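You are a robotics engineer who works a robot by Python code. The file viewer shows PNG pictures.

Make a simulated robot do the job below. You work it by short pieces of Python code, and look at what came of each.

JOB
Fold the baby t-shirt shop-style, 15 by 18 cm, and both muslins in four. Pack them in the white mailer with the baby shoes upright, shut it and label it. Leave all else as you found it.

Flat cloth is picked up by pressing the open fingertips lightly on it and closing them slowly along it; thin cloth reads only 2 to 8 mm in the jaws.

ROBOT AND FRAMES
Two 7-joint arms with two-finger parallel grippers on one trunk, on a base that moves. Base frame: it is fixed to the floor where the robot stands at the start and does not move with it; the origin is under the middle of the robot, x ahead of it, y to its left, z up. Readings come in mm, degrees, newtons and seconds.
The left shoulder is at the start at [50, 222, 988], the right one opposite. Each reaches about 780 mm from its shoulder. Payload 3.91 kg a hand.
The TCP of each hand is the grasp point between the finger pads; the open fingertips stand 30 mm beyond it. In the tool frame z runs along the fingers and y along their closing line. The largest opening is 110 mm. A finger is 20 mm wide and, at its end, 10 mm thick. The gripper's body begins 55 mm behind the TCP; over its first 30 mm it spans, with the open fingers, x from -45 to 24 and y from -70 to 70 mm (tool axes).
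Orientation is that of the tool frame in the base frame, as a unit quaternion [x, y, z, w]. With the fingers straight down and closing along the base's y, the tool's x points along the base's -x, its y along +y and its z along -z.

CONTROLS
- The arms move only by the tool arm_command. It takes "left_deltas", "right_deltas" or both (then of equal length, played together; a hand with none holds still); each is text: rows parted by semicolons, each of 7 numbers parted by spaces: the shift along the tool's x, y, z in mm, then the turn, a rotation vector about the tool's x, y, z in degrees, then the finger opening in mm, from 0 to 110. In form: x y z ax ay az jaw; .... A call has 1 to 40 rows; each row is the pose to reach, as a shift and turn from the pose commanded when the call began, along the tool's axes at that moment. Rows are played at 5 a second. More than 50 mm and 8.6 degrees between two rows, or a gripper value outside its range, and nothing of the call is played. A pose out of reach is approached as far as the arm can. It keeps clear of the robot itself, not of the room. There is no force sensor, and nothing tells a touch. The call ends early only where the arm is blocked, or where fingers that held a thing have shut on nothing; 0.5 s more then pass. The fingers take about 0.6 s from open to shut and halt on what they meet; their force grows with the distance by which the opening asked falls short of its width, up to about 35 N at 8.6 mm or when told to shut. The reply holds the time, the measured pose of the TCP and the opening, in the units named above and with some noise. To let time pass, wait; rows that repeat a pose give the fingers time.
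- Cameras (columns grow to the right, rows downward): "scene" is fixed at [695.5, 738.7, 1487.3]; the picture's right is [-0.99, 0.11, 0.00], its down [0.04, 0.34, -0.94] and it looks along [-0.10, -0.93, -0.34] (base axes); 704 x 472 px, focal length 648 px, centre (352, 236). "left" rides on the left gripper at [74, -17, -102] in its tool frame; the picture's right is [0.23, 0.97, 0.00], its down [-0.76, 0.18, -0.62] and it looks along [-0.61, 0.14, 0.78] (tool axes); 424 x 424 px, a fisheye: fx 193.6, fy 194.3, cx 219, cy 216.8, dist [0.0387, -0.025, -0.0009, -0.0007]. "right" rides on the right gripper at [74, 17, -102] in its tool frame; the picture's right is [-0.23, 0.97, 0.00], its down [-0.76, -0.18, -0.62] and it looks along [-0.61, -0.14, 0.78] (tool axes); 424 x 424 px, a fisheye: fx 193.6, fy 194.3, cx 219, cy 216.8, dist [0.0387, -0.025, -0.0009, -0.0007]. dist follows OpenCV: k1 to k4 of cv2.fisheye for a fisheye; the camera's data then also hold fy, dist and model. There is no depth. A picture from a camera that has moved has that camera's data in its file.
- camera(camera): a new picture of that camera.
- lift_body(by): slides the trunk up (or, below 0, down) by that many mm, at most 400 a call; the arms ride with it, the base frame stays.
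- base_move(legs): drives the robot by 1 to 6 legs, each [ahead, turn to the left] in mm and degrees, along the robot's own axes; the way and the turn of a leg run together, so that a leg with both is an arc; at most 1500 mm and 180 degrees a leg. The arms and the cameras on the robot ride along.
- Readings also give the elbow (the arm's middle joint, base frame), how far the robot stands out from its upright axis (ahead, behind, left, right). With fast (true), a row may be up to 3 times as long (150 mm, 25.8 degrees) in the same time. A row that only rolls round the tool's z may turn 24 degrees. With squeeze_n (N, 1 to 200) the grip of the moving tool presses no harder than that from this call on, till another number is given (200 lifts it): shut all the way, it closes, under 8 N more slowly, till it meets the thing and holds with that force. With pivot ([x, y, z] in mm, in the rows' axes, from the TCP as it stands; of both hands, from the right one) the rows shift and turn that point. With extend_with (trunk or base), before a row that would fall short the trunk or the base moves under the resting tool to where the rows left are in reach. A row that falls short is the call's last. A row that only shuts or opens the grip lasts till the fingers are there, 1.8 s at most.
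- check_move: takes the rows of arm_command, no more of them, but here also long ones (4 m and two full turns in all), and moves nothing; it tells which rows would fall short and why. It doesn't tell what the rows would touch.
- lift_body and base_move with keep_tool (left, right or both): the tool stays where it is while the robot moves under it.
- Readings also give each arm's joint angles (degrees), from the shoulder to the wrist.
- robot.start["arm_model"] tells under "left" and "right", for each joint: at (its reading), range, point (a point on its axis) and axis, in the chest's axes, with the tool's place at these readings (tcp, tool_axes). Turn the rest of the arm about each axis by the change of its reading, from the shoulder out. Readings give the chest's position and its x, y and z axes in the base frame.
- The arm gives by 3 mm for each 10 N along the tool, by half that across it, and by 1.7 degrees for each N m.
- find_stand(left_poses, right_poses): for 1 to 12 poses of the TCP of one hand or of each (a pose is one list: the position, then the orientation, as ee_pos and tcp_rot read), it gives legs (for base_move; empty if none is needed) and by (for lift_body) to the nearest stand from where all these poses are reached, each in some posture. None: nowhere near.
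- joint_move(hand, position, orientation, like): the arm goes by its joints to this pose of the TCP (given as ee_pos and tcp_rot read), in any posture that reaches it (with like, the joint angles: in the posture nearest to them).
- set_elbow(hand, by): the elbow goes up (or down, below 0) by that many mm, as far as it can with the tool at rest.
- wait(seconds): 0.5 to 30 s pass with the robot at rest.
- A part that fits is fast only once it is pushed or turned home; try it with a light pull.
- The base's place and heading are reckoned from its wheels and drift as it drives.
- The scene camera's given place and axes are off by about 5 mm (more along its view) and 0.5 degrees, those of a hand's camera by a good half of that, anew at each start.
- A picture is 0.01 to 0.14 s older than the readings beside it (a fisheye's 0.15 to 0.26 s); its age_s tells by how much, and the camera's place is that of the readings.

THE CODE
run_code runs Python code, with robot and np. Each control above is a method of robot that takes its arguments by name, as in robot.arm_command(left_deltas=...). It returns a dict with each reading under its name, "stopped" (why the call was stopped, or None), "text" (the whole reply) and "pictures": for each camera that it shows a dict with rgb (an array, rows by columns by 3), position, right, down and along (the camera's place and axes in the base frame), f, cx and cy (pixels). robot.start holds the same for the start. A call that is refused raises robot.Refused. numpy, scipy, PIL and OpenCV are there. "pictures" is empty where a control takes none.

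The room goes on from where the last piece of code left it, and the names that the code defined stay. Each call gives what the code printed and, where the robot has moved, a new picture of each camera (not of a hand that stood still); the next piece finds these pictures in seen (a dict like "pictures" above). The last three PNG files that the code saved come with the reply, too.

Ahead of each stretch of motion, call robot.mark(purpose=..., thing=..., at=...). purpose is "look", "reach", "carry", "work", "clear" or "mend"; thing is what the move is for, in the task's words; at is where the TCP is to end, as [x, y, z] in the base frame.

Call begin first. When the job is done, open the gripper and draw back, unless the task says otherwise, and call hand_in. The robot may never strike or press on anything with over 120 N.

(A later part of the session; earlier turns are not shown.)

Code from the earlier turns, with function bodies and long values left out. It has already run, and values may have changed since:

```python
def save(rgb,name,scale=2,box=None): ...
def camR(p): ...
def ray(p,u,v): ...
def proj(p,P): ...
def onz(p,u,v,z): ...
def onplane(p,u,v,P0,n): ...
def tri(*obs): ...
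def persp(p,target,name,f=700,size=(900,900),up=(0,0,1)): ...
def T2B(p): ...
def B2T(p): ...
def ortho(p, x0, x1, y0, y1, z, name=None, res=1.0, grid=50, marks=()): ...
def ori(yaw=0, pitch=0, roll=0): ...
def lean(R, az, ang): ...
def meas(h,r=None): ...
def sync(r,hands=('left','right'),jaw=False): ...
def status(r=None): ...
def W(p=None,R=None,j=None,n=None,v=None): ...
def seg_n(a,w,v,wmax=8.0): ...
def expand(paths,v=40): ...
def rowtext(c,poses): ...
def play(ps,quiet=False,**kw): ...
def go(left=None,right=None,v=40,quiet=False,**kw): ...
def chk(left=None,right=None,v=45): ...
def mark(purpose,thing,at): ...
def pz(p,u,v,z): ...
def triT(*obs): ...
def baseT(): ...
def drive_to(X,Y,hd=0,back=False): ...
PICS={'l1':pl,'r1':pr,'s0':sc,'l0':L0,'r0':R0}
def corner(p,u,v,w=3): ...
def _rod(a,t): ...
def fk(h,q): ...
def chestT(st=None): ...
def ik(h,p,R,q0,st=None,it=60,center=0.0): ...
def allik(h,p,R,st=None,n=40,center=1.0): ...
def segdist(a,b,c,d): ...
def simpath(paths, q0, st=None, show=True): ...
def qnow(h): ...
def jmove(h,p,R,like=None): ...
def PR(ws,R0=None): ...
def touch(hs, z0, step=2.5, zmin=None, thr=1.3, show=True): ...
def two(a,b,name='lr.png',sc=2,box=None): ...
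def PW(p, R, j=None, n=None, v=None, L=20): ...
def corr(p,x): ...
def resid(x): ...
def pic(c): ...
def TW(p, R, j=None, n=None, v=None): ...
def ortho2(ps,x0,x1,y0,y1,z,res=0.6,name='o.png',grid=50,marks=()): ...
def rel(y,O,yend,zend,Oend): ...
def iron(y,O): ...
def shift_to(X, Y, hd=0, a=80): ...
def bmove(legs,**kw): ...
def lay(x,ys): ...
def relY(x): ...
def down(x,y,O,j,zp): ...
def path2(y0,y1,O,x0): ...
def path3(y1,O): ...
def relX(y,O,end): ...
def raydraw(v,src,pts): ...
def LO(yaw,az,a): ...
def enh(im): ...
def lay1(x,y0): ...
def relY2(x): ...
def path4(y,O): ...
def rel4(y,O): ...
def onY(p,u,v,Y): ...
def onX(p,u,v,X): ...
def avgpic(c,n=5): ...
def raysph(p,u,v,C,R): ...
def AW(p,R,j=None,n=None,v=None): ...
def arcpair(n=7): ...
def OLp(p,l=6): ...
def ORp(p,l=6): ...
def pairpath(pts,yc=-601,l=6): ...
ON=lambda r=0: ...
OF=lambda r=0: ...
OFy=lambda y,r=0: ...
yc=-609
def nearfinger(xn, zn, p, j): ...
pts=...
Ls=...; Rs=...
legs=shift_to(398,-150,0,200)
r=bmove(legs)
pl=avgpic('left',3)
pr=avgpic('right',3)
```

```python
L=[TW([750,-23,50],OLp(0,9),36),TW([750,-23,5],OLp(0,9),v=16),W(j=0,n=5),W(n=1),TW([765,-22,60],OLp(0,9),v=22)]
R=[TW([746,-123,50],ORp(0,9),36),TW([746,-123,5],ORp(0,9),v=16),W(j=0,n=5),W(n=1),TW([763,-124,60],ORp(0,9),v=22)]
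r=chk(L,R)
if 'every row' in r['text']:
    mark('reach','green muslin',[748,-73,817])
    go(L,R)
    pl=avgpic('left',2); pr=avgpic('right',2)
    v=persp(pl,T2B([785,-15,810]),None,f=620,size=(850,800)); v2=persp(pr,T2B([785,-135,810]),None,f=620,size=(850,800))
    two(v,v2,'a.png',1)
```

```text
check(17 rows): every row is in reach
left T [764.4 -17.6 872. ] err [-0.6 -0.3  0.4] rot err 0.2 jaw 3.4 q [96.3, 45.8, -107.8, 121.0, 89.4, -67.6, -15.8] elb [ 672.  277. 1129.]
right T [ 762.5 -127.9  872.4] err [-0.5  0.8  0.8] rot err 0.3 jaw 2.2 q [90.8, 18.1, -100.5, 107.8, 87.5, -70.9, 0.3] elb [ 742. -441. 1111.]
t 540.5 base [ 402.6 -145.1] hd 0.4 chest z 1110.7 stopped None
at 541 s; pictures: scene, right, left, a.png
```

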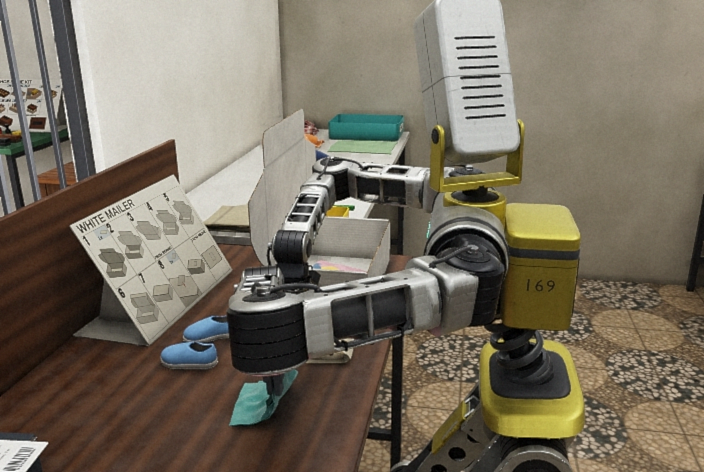

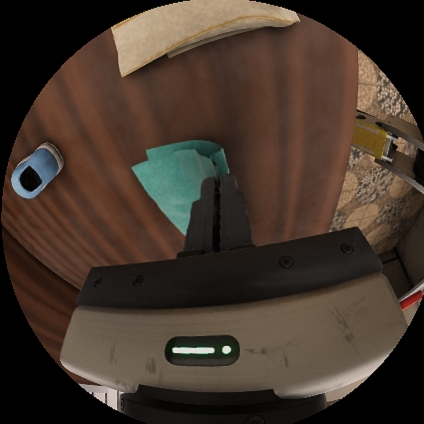

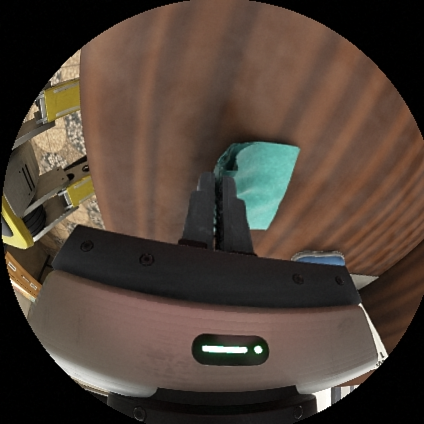

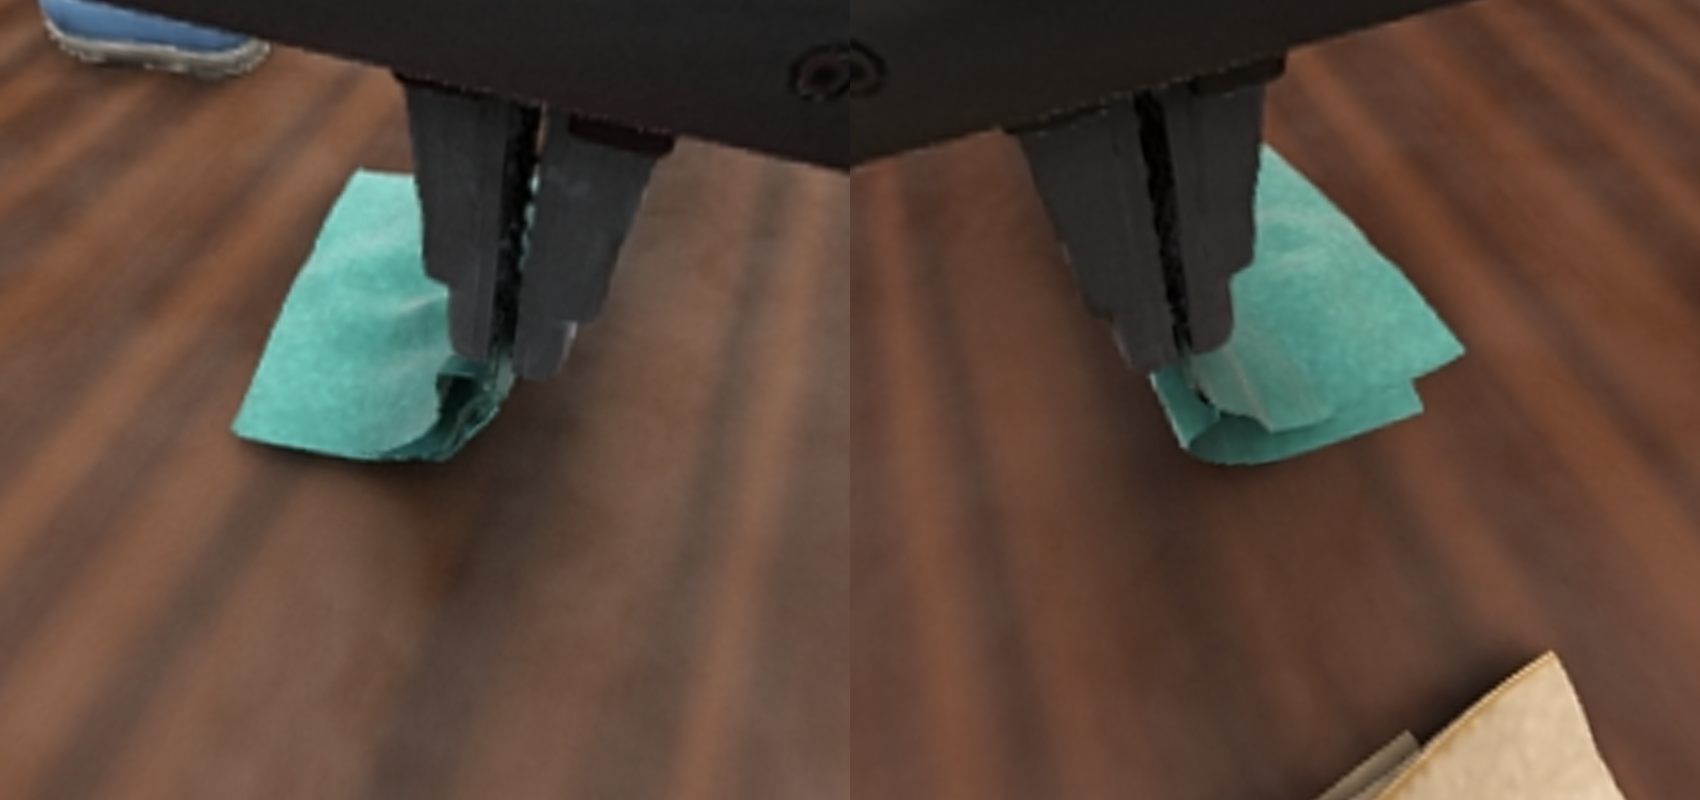

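```python
Ls,Rs=pairpath([(790,150,3,0,103,dict(v=28)),(765,272,6,-110,103,dict(v=35))],-73,l=9)
r=chk(Ls,Rs)
if 'every row' in r['text']:
    mark('carry','green muslin',[770,-600,1000])
    go(Ls,Rs)
    legs=shift_to(398,-452,0,200); print(legs)
    r=bmove(legs)
    pl=avgpic('left',3); pr=avgpic('right',3); PICS['l38']=pl;PICS['r38']=pr
    ortho2([pl,pr],620,960,-830,-370,897,res=0.6,grid=20)
    v3=persp(avgpic('scene',4),T2B([775,-500,950]),'c.png',f=3200,size=(900,800))
```

```text
check(9 rows): every row is in reach
left T [ 761.1 -126.7 1084.4] err [-0.8  0.1  0.9] rot err 0.2 jaw 3.4 q [119.2, 25.3, -89.8, 108.4, 114.3, -84.0, -6.6] elb [ 694.  186. 1244.]
right T [ 760.9 -238.1 1084.3] err [-1.   1.1  0.8] rot err 0.4 jaw 2.2 q [113.2, 39.7, -83.0, 115.8, 111.8, -90.9, -11.0] elb [ 675. -543. 1206.]
t 542.8 base [ 402.6 -145.1] hd 0.4 chest z 1108.6 stopped None
[[-200, -91.1996510035703], [306.33321268135916, 0], [200, 90.7996510035703]]
left T [ 748.5 -448.1 1082.8] err [0. 0. 0.] rot err 0.0 jaw 3.0 q [118.8, 25.6, -89.8, 108.7, 113.9, -83.8, -6.6] elb [ 693. -133. 1242.]
right T [ 744.1 -560.  1083.8] err [0. 0. 0.] rot err 0.0 jaw 2.2 q [113.2, 39.6, -83.0, 115.7, 111.7, -91.1, -10.9] elb [ 646. -860. 1206.]
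t 552.9 base [ 390.9 -454.7] hd -2.1 chest z 1108.6 stopped None
at 553 s; pictures: scene, right, left, o.png, c.png
```

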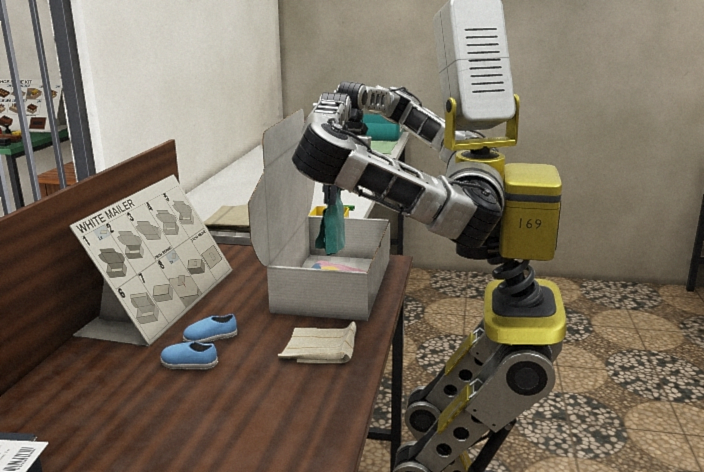

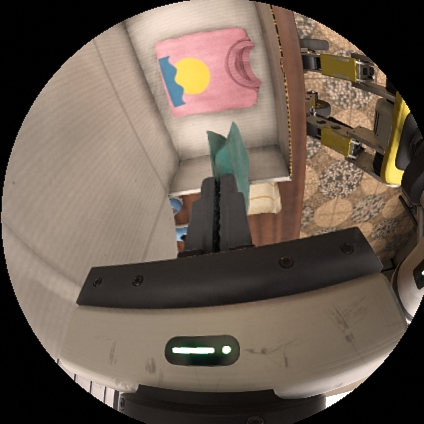

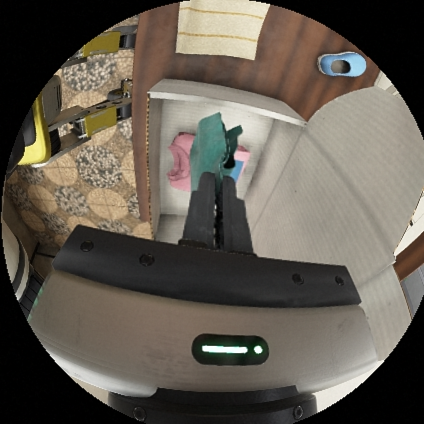

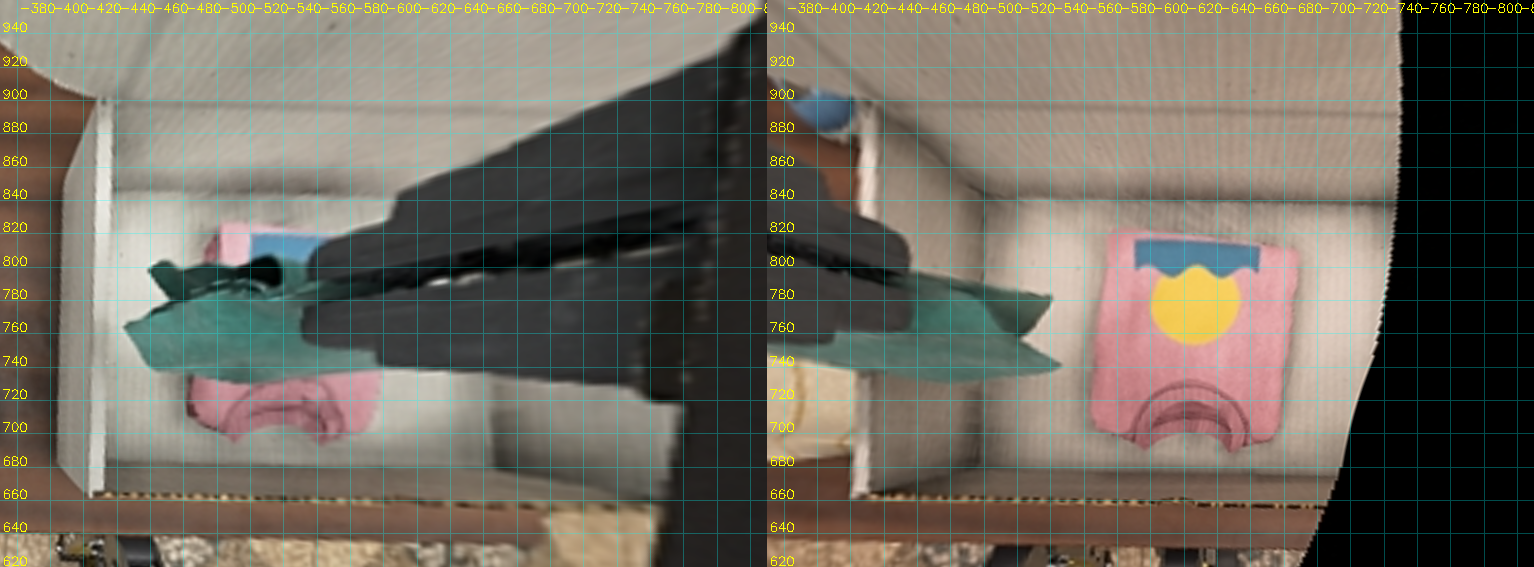

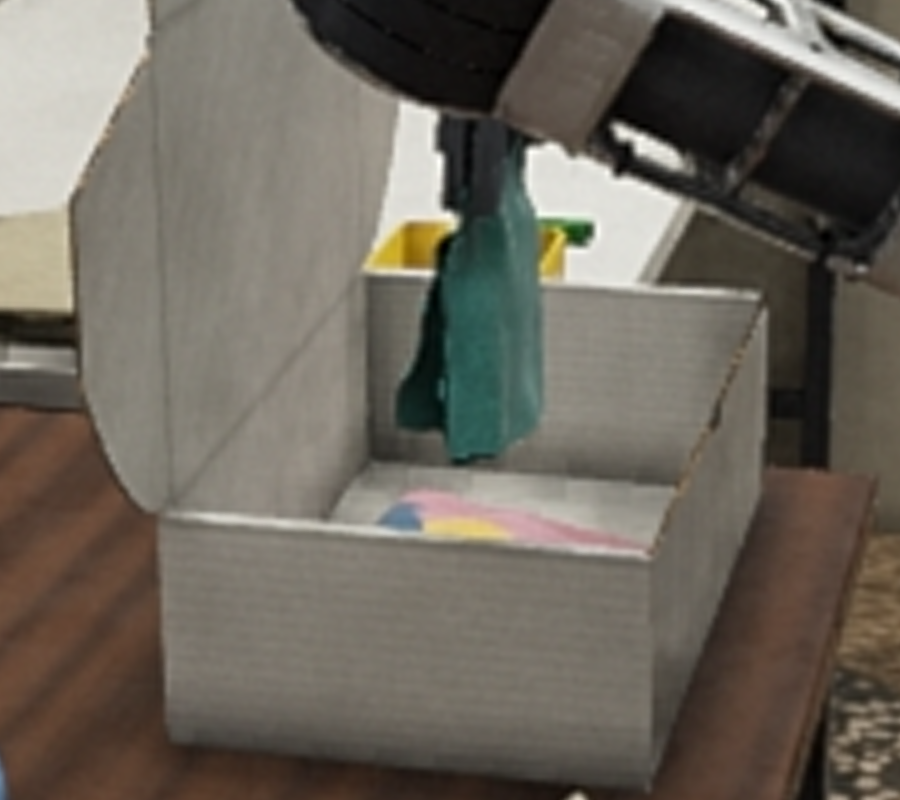

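```python
yc=-616
Ls,Rs=pairpath([(810,230,16,20,103,dict(v=35)),(845,178,22,0,103,dict(v=30)),(838,148,20,0,103,dict(v=20)),(780,100,12,0,103,dict(v=22)),(737,60,6,0,103,dict(v=20)),(720,42,2,0,103,dict(v=14))],yc,l=9)
r=chk(Ls,Rs)
if 'every row' in r['text']:
    mark('carry','green muslin',[720,yc,854])
    go(Ls,Rs)
    pl=avgpic('left',3); pr=avgpic('right',3)
    v=persp(pl,T2B([770,-555,805]),None,f=560,size=(850,800)); v2=persp(pr,T2B([770,-680,805]),None,f=560,size=(850,800))
    two(v,v2,'a.png',1)
    ortho2([pl,pr],640,910,-760,-460,808,res=0.45,grid=50)
```

```text
check(18 rows): every row is in reach
left T [ 719.  -560.2  853.3] err [ 0.  -0.4 -0.3] rot err 0.2 jaw 3.0 q [96.8, 0.7, -109.0, 101.0, 89.2, -61.7, 12.1] elb [ 742. -260. 1137.]
right T [ 718.5 -672.3  853.9] err [-0.4 -0.1  0.3] rot err 0.2 jaw 2.2 q [86.1, 65.1, -100.7, 128.8, 82.1, -71.0, -28.0] elb [ 565. -945. 1095.]
t 557.5 base [ 391.1 -454.8] hd -2.1 chest z 1108.3 stopped None
at 558 s; pictures: scene, right, left, a.png, o.png
```

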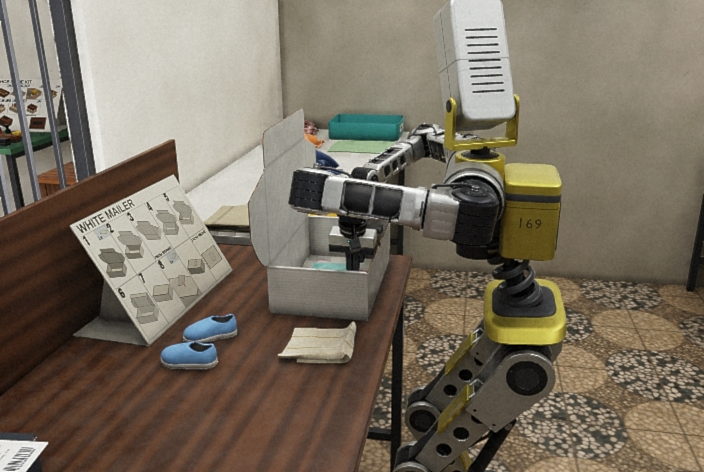

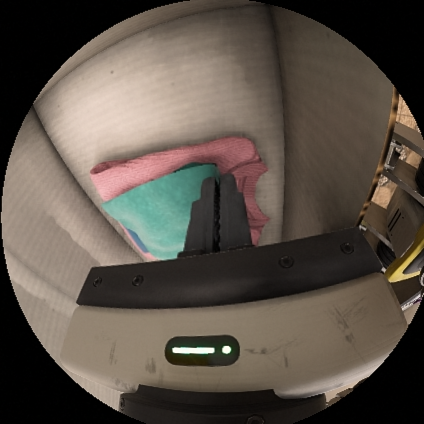

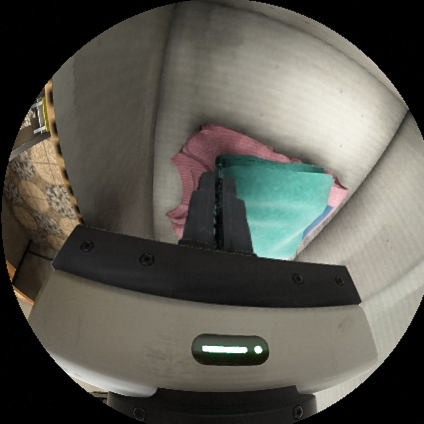

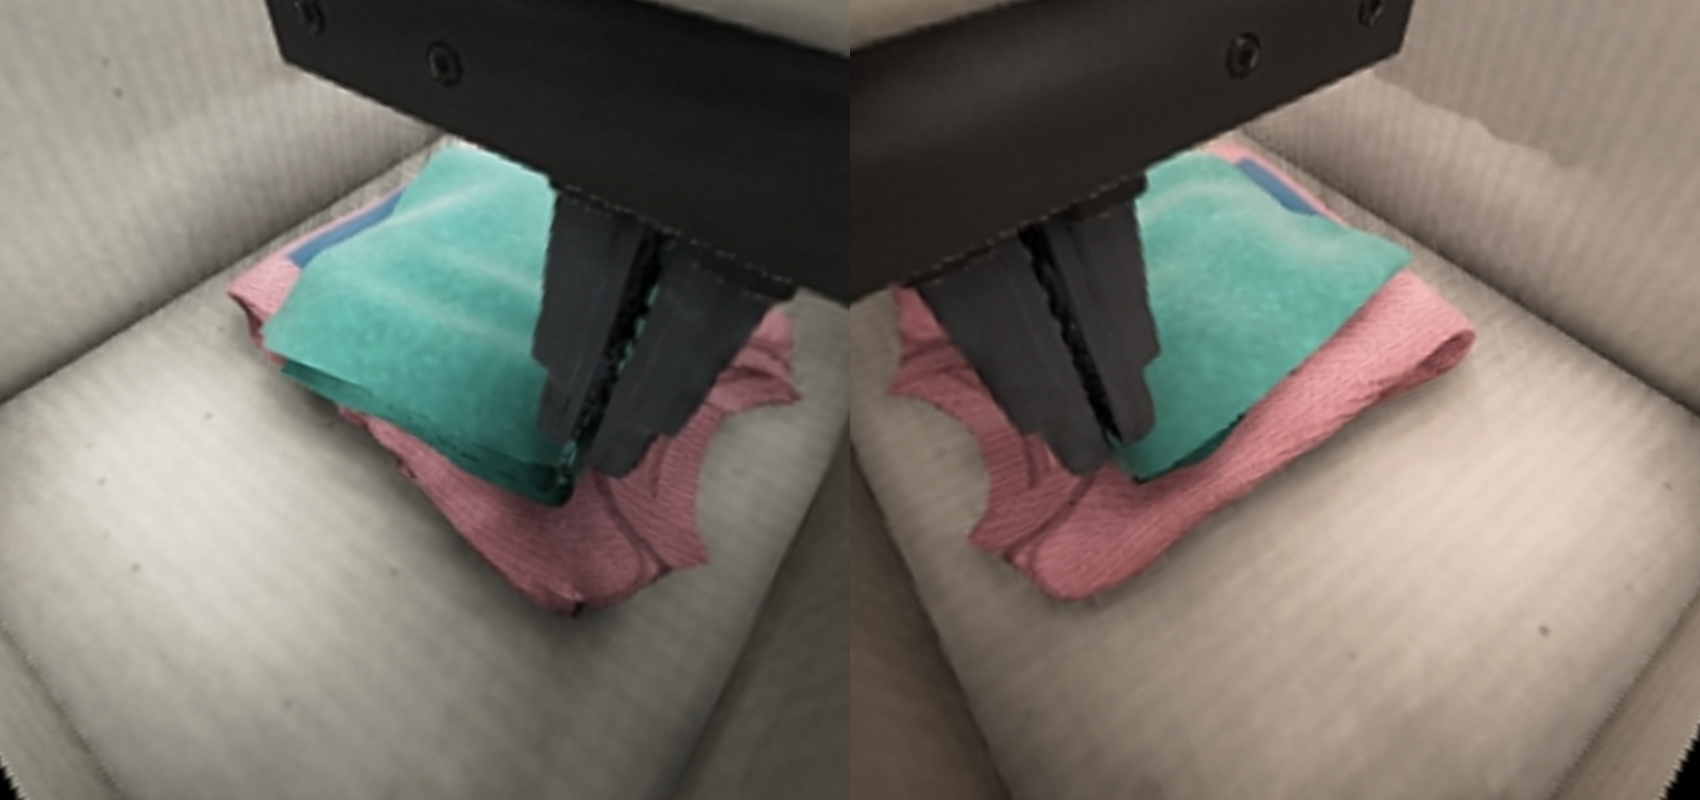

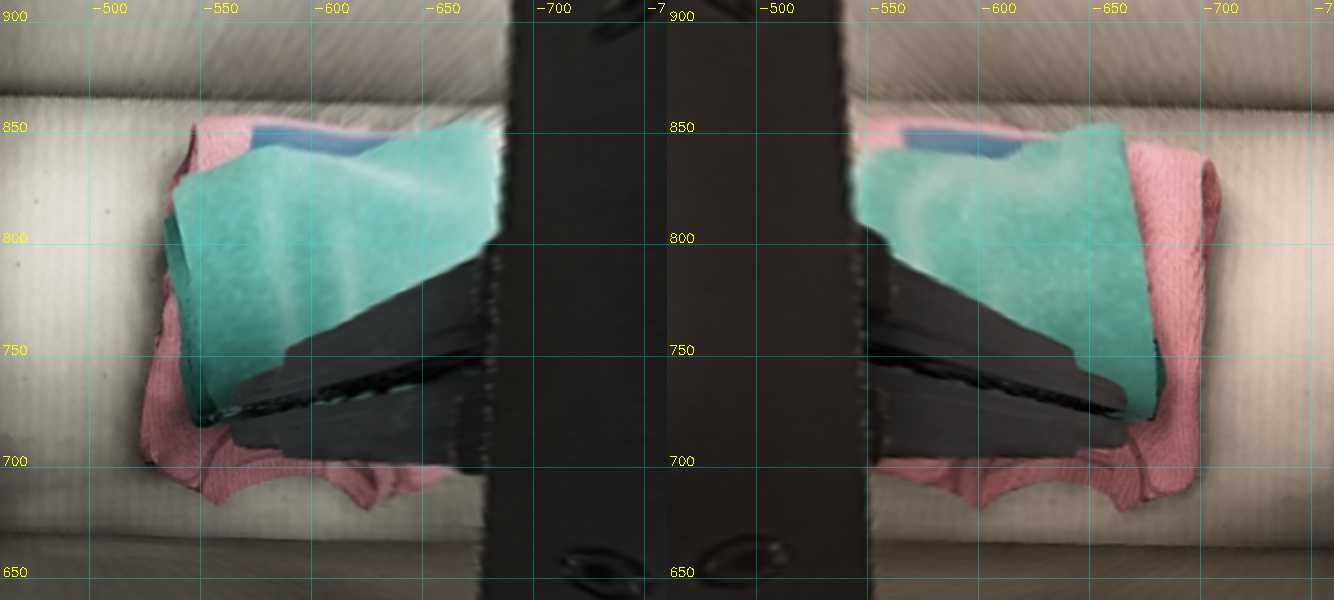

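```python
pts=[(712,42,-2,0,103,dict(j=20,n=2)),(696,38,-9,0,103,dict(j=22,n=2)),(686,28,-14,0,103,dict(j=20,n=2)),(686,20,-16,0,103,dict(j=20,n=2)),(692,60,-12,0,106,dict(j=24,v=22)),(745,200,0,30,150,dict(j=90))]
Ls,Rs=pairpath(pts,yc,l=9)
r=chk(Ls,Rs)
if 'every row' in r['text']:
    mark('clear','green muslin',[745,yc+30,1010])
    go(Ls,Rs)
    pl=avgpic('left',3); pr=avgpic('right',3); PICS['l39']=pl;PICS['r39']=pr
    ortho2([pl,pr],650,910,-760,-460,810,res=0.38,grid=50)
    v3=persp(avgpic('scene',4),T2B([775,-600,850]),'c.png',f=5000,size=(900,700))
```

```text
check(14 rows): every row is in reach
left T [ 744.9 -506.2 1012. ] err [-0.1  0.1  0.4] rot err 0.1 jaw 90.1 q [110.1, 14.5, -93.7, 103.3, 109.3, -78.1, -0.4] elb [ 725. -189. 1208.]
right T [ 744.6 -665.4 1012.9] err [-0.4  0.3  1.3] rot err 0.4 jaw 90.2 q [104.4, 59.6, -87.7, 120.3, 108.1, -91.2, -29.6] elb [ 584. -930. 1151.]
t 561.1 base [ 391.1 -454.8] hd -2.1 chest z 1108.5 stopped None
at 561 s; pictures: scene, right, left, o.png, c.png
```

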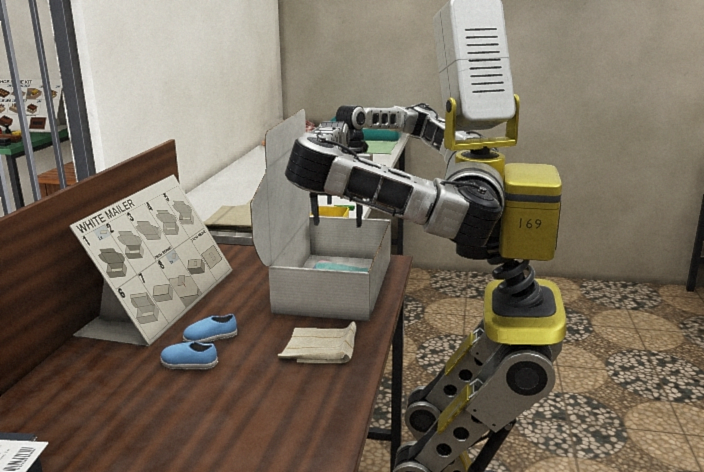

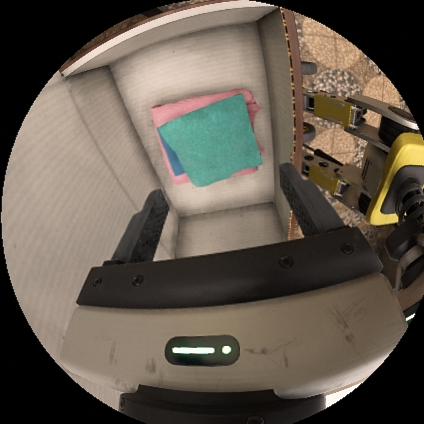

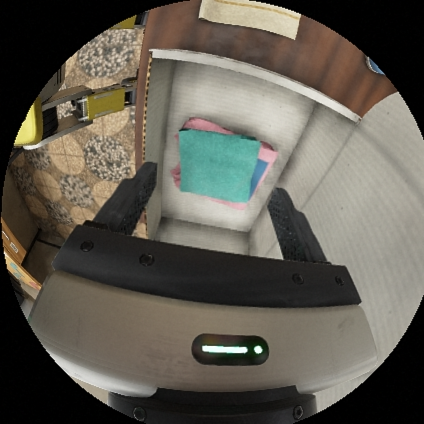

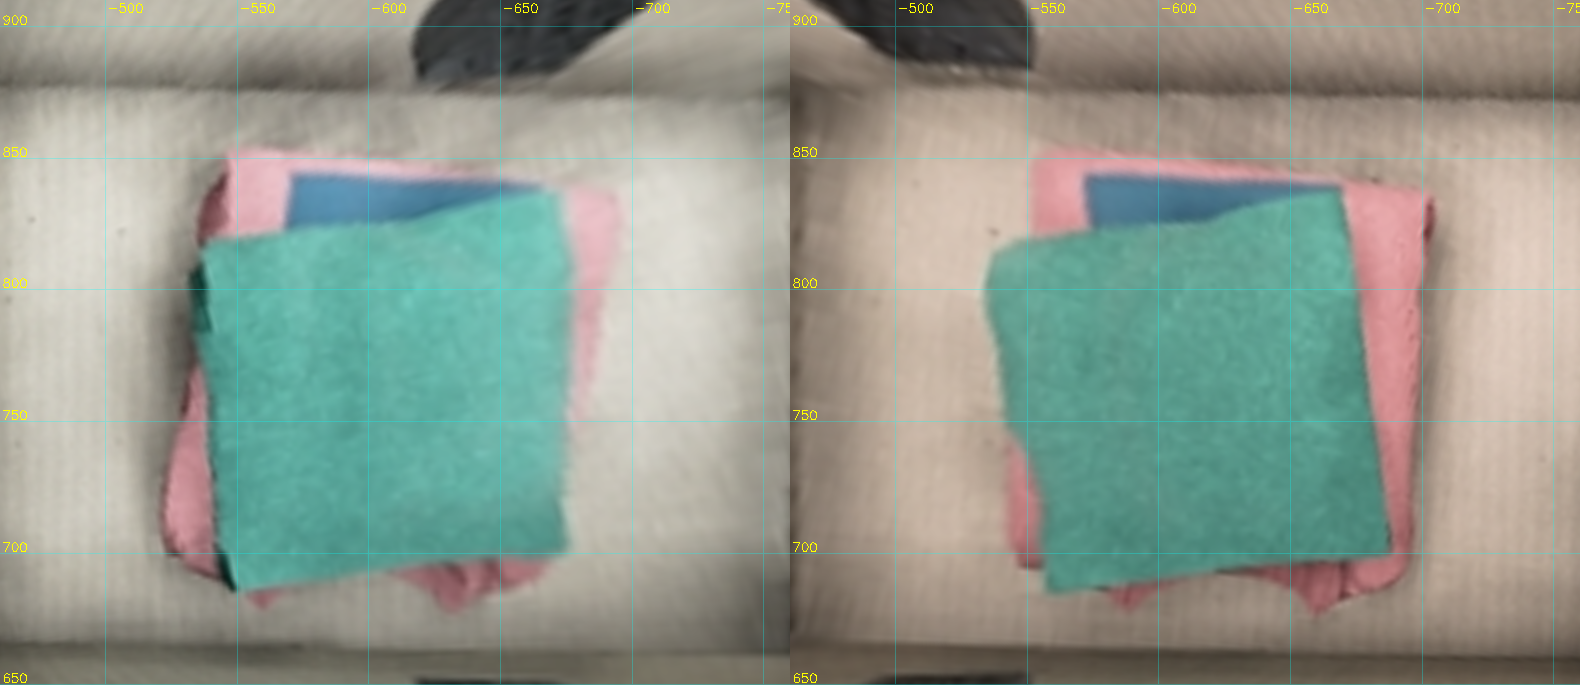

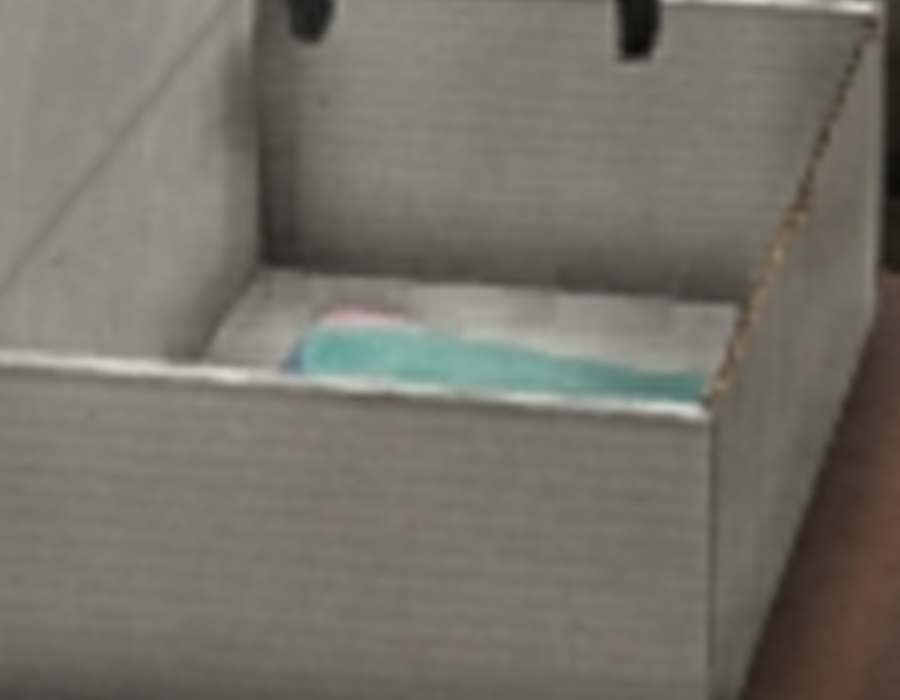

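```python
L=[TW([725,-330,200],OLp(0,14),70),TW([700,-250,150],OLp(0,20),70)]
R=[TW([725,-460,200],ORp(0,2),70),TW([700,-362,150],ORp(0,-4),70)]
r=chk(L,R)
if 'every row' in r['text']:
    mark('reach','cream muslin',[680,-305,820])
    go(L,R,v=45)
    pl=avgpic('left',3); pr=avgpic('right',3); PICS['l40']=pl;PICS['r40']=pr
    ortho2([pl,pr],620,900,-480,-180,786,res=0.4,grid=50)
    ortho2([pl,pr],620,900,-480,-180,806,res=0.4,grid=50,name='b.png')
```

```text
check(8 rows): every row is in reach
left T [ 699.9 -240.2  960. ] err [-0.1 -0.5 -0.2] rot err 0.3 jaw 70.1 q [101.2, 80.5, -94.7, 134.9, 106.9, -76.7, -34.4] elb [ 525.   53. 1121.]
right T [ 700.3 -360.2  962.6] err [ 0.3 -0.3  0.7] rot err 0.4 jaw 70.2 q [104.7, -6.9, -94.4, 93.7, 105.0, -87.1, 7.3] elb [ 717. -633. 1182.]
t 563.3 base [ 391.1 -454.9] hd -2.1 chest z 1109.0 stopped None
at 563 s; pictures: scene, right, left, o.png, b.png
```

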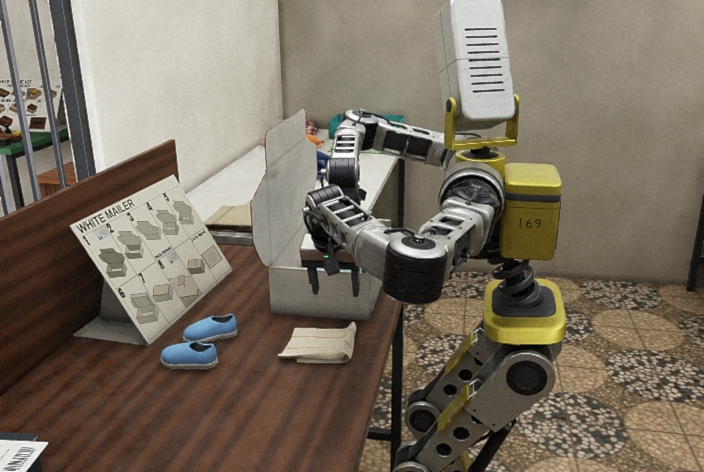

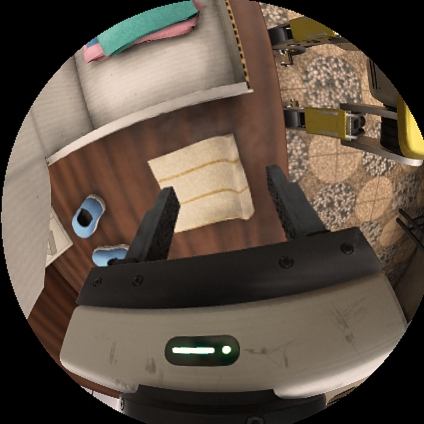

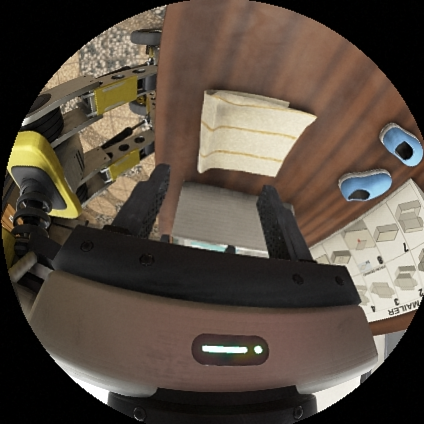

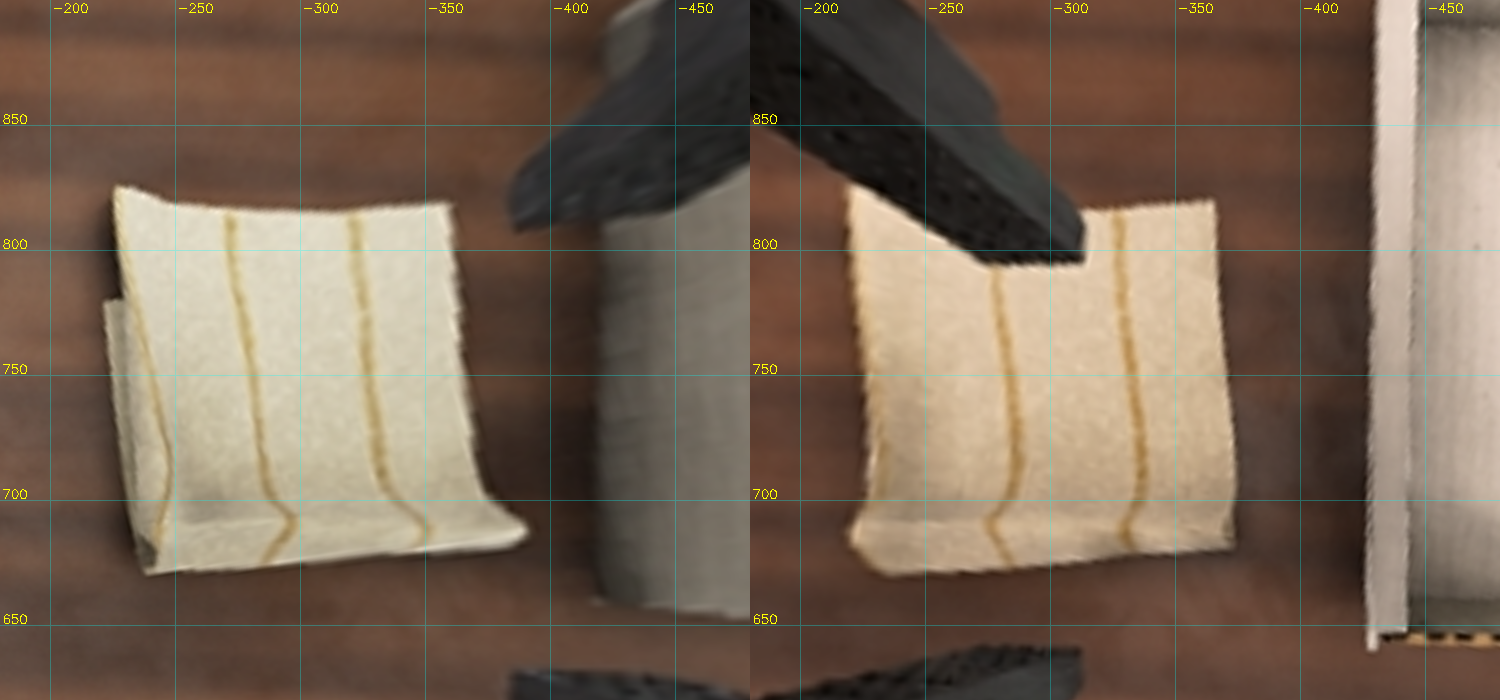

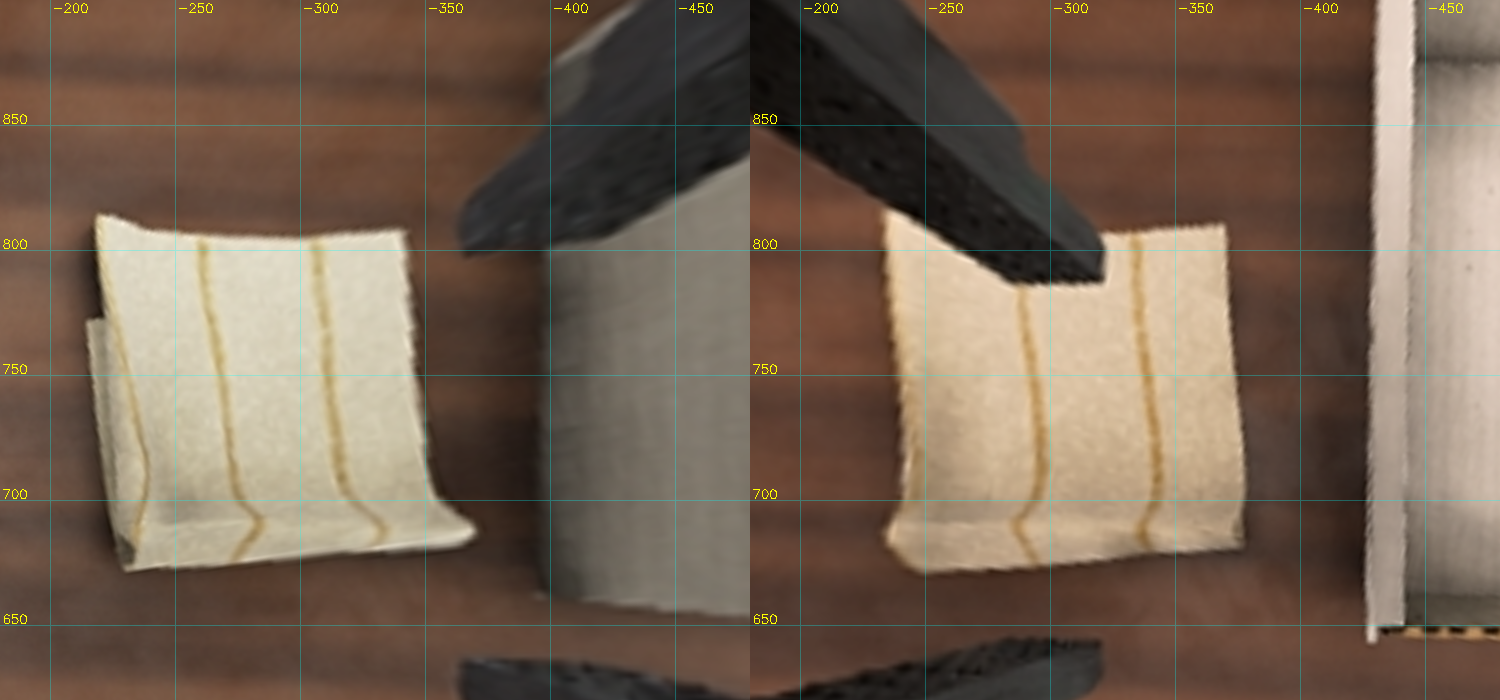

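```python
OA=OLp(0,22); OB=ORp(0,-3)
L=[TW([684,-256,50],OA,36),TW([684,-256,7],OA,v=16),W(j=0,n=5),W(n=1),TW([702,-255,62],OA,v=22)]
R=[TW([687,-353,50],OB,36),TW([687,-353,8],OB,v=16),W(j=0,n=5),W(n=1),TW([703,-354,62],OB,v=22)]
r=chk(L,R)
if 'every row' in r['text']:
    go(L,R)
    pl=avgpic('left',2); pr=avgpic('right',2)
    v=persp(pl,T2B([725,-245,810]),None,f=620,size=(850,800)); v2=persp(pr,T2B([725,-365,810]),None,f=620,size=(850,800))
    two(v,v2,'a.png',1)
```

```text
check(15 rows): every row is in reach
left T [ 701.9 -244.6  872.3] err [-0.1 -0.9  0.5] rot err 0.2 jaw 2.9 q [92.4, 79.4, -106.9, 133.5, 93.5, -61.0, -37.8] elb [ 531.   52. 1106.]
right T [ 702.9 -351.9  875.2] err [-0.1  0.6  1.2] rot err 0.3 jaw 3.4 q [97.0, -9.4, -104.1, 92.6, 96.7, -77.4, 8.0] elb [ 722. -621. 1139.]
t 567.9 base [ 391.1 -454.8] hd -2.1 chest z 1108.7 stopped None
at 568 s; pictures: scene, right, left, a.png
```

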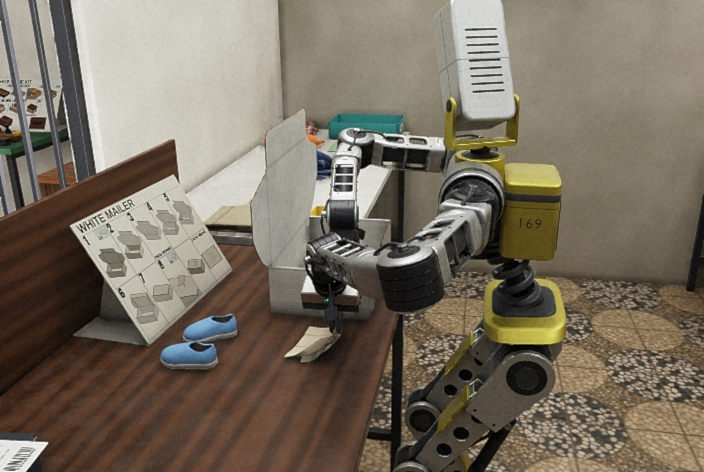

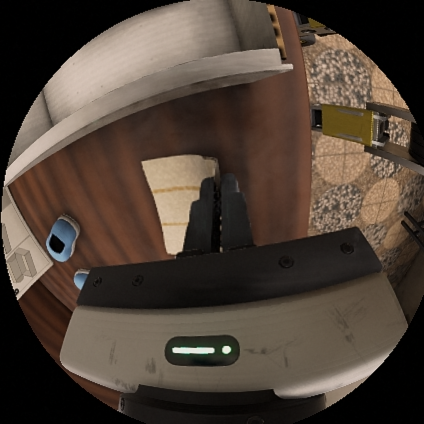

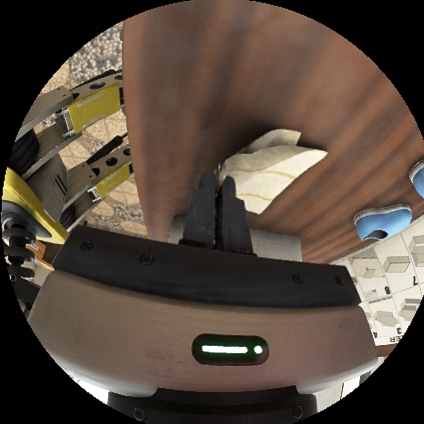

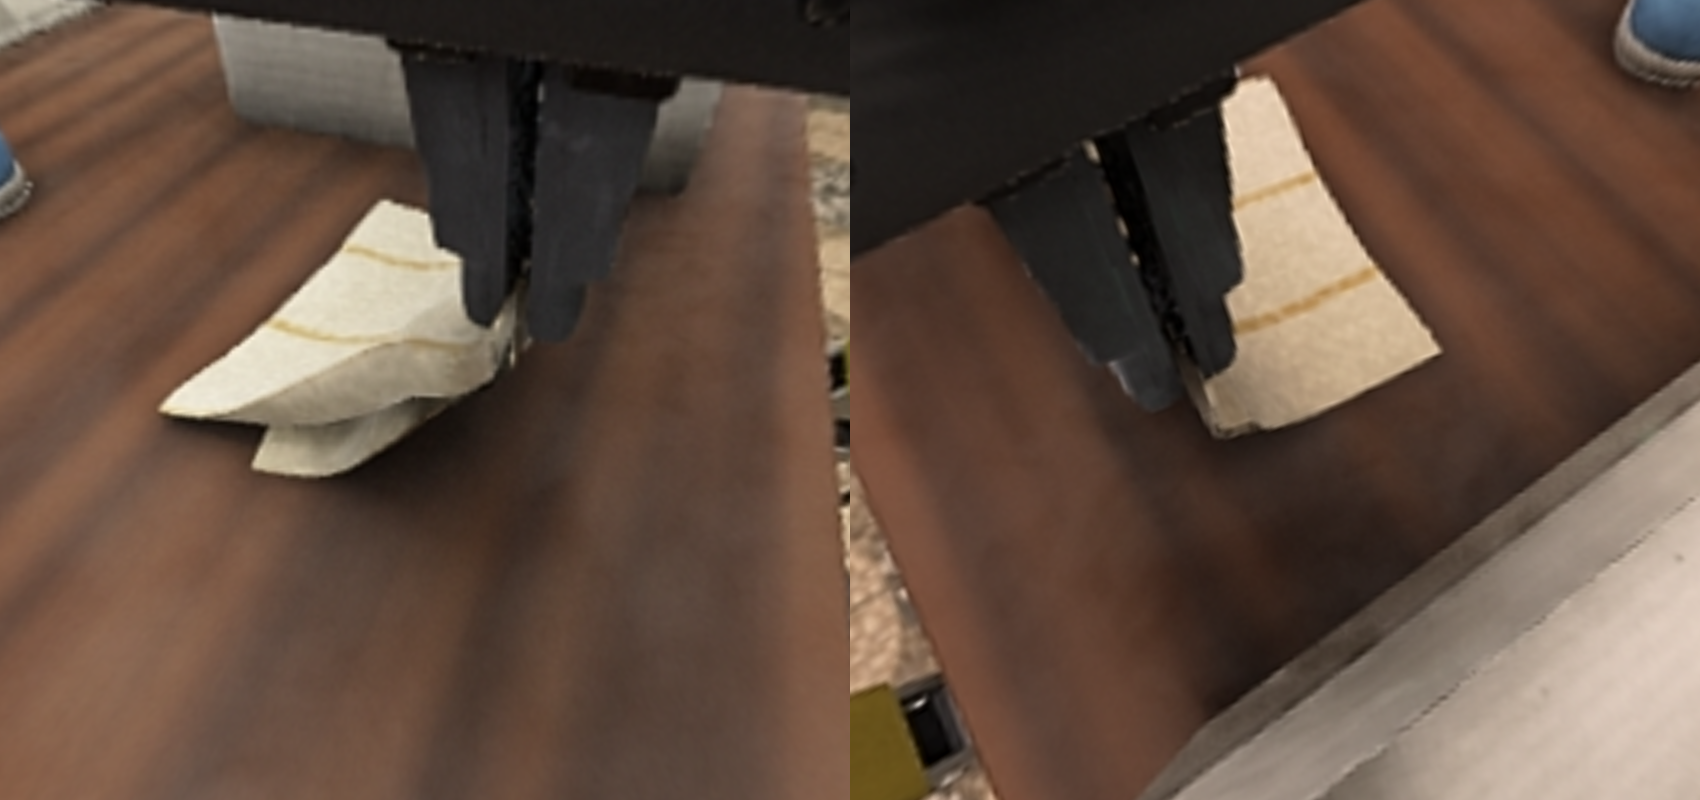

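```python
def pp2(pts,yc,ll,lr):
    Ls,_=pairpath(pts,yc,l=ll); _,Rs=pairpath(pts,yc,l=lr); return Ls,Rs
L1,R1=pp2([(735,160,3,0,100,dict(v=28)),(750,272,6,-25,100,dict(v=35))],-305,18,0)
yc=-614
L2,R2=pp2([(780,275,10,110,100,dict(v=40)),(822,235,18,10,100,dict(v=35)),(845,186,22,0,100,dict(v=25)),(838,156,20,0,100,dict(v=20)),(782,108,12,0,100,dict(v=22)),(740,68,6,0,100,dict(v=20)),(722,48,2,0,100,dict(v=14))],yc,14,4)
r=chk(L1+L2,R1+R2)
if 'every row' in r['text']:
    mark('carry','cream muslin',[722,yc,860])
    go(L1+L2,R1+R2)
    pl=avgpic('left',3); pr=avgpic('right',3)
    v=persp(pl,T2B([770,-555,810]),None,f=560,size=(850,800)); v2=persp(pr,T2B([770,-680,810]),None,f=560,size=(850,800))
    two(v,v2,'a.png',1)
    ortho2([pl,pr],640,910,-760,-460,814,res=0.45,grid=50)
```

```text
check(31 rows): every row is in reach
left T [ 721.9 -558.2  860.7] err [ 0.9 -1.4  1.6] rot err 0.4 jaw 2.9 q [95.9, 4.9, -107.8, 104.3, 86.4, -58.1, 12.4] elb [ 744. -238. 1134.]
right T [ 720.4 -665.5  861.5] err [-0.6  0.6  1.6] rot err 0.4 jaw 3.4 q [87.5, 60.8, -100.4, 129.0, 80.8, -76.2, -23.0] elb [ 584. -934. 1099.]
t 574.6 base [ 391.1 -454.8] hd -2.1 chest z 1109.4 stopped None
at 575 s; pictures: scene, right, left, a.png, o.png
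```

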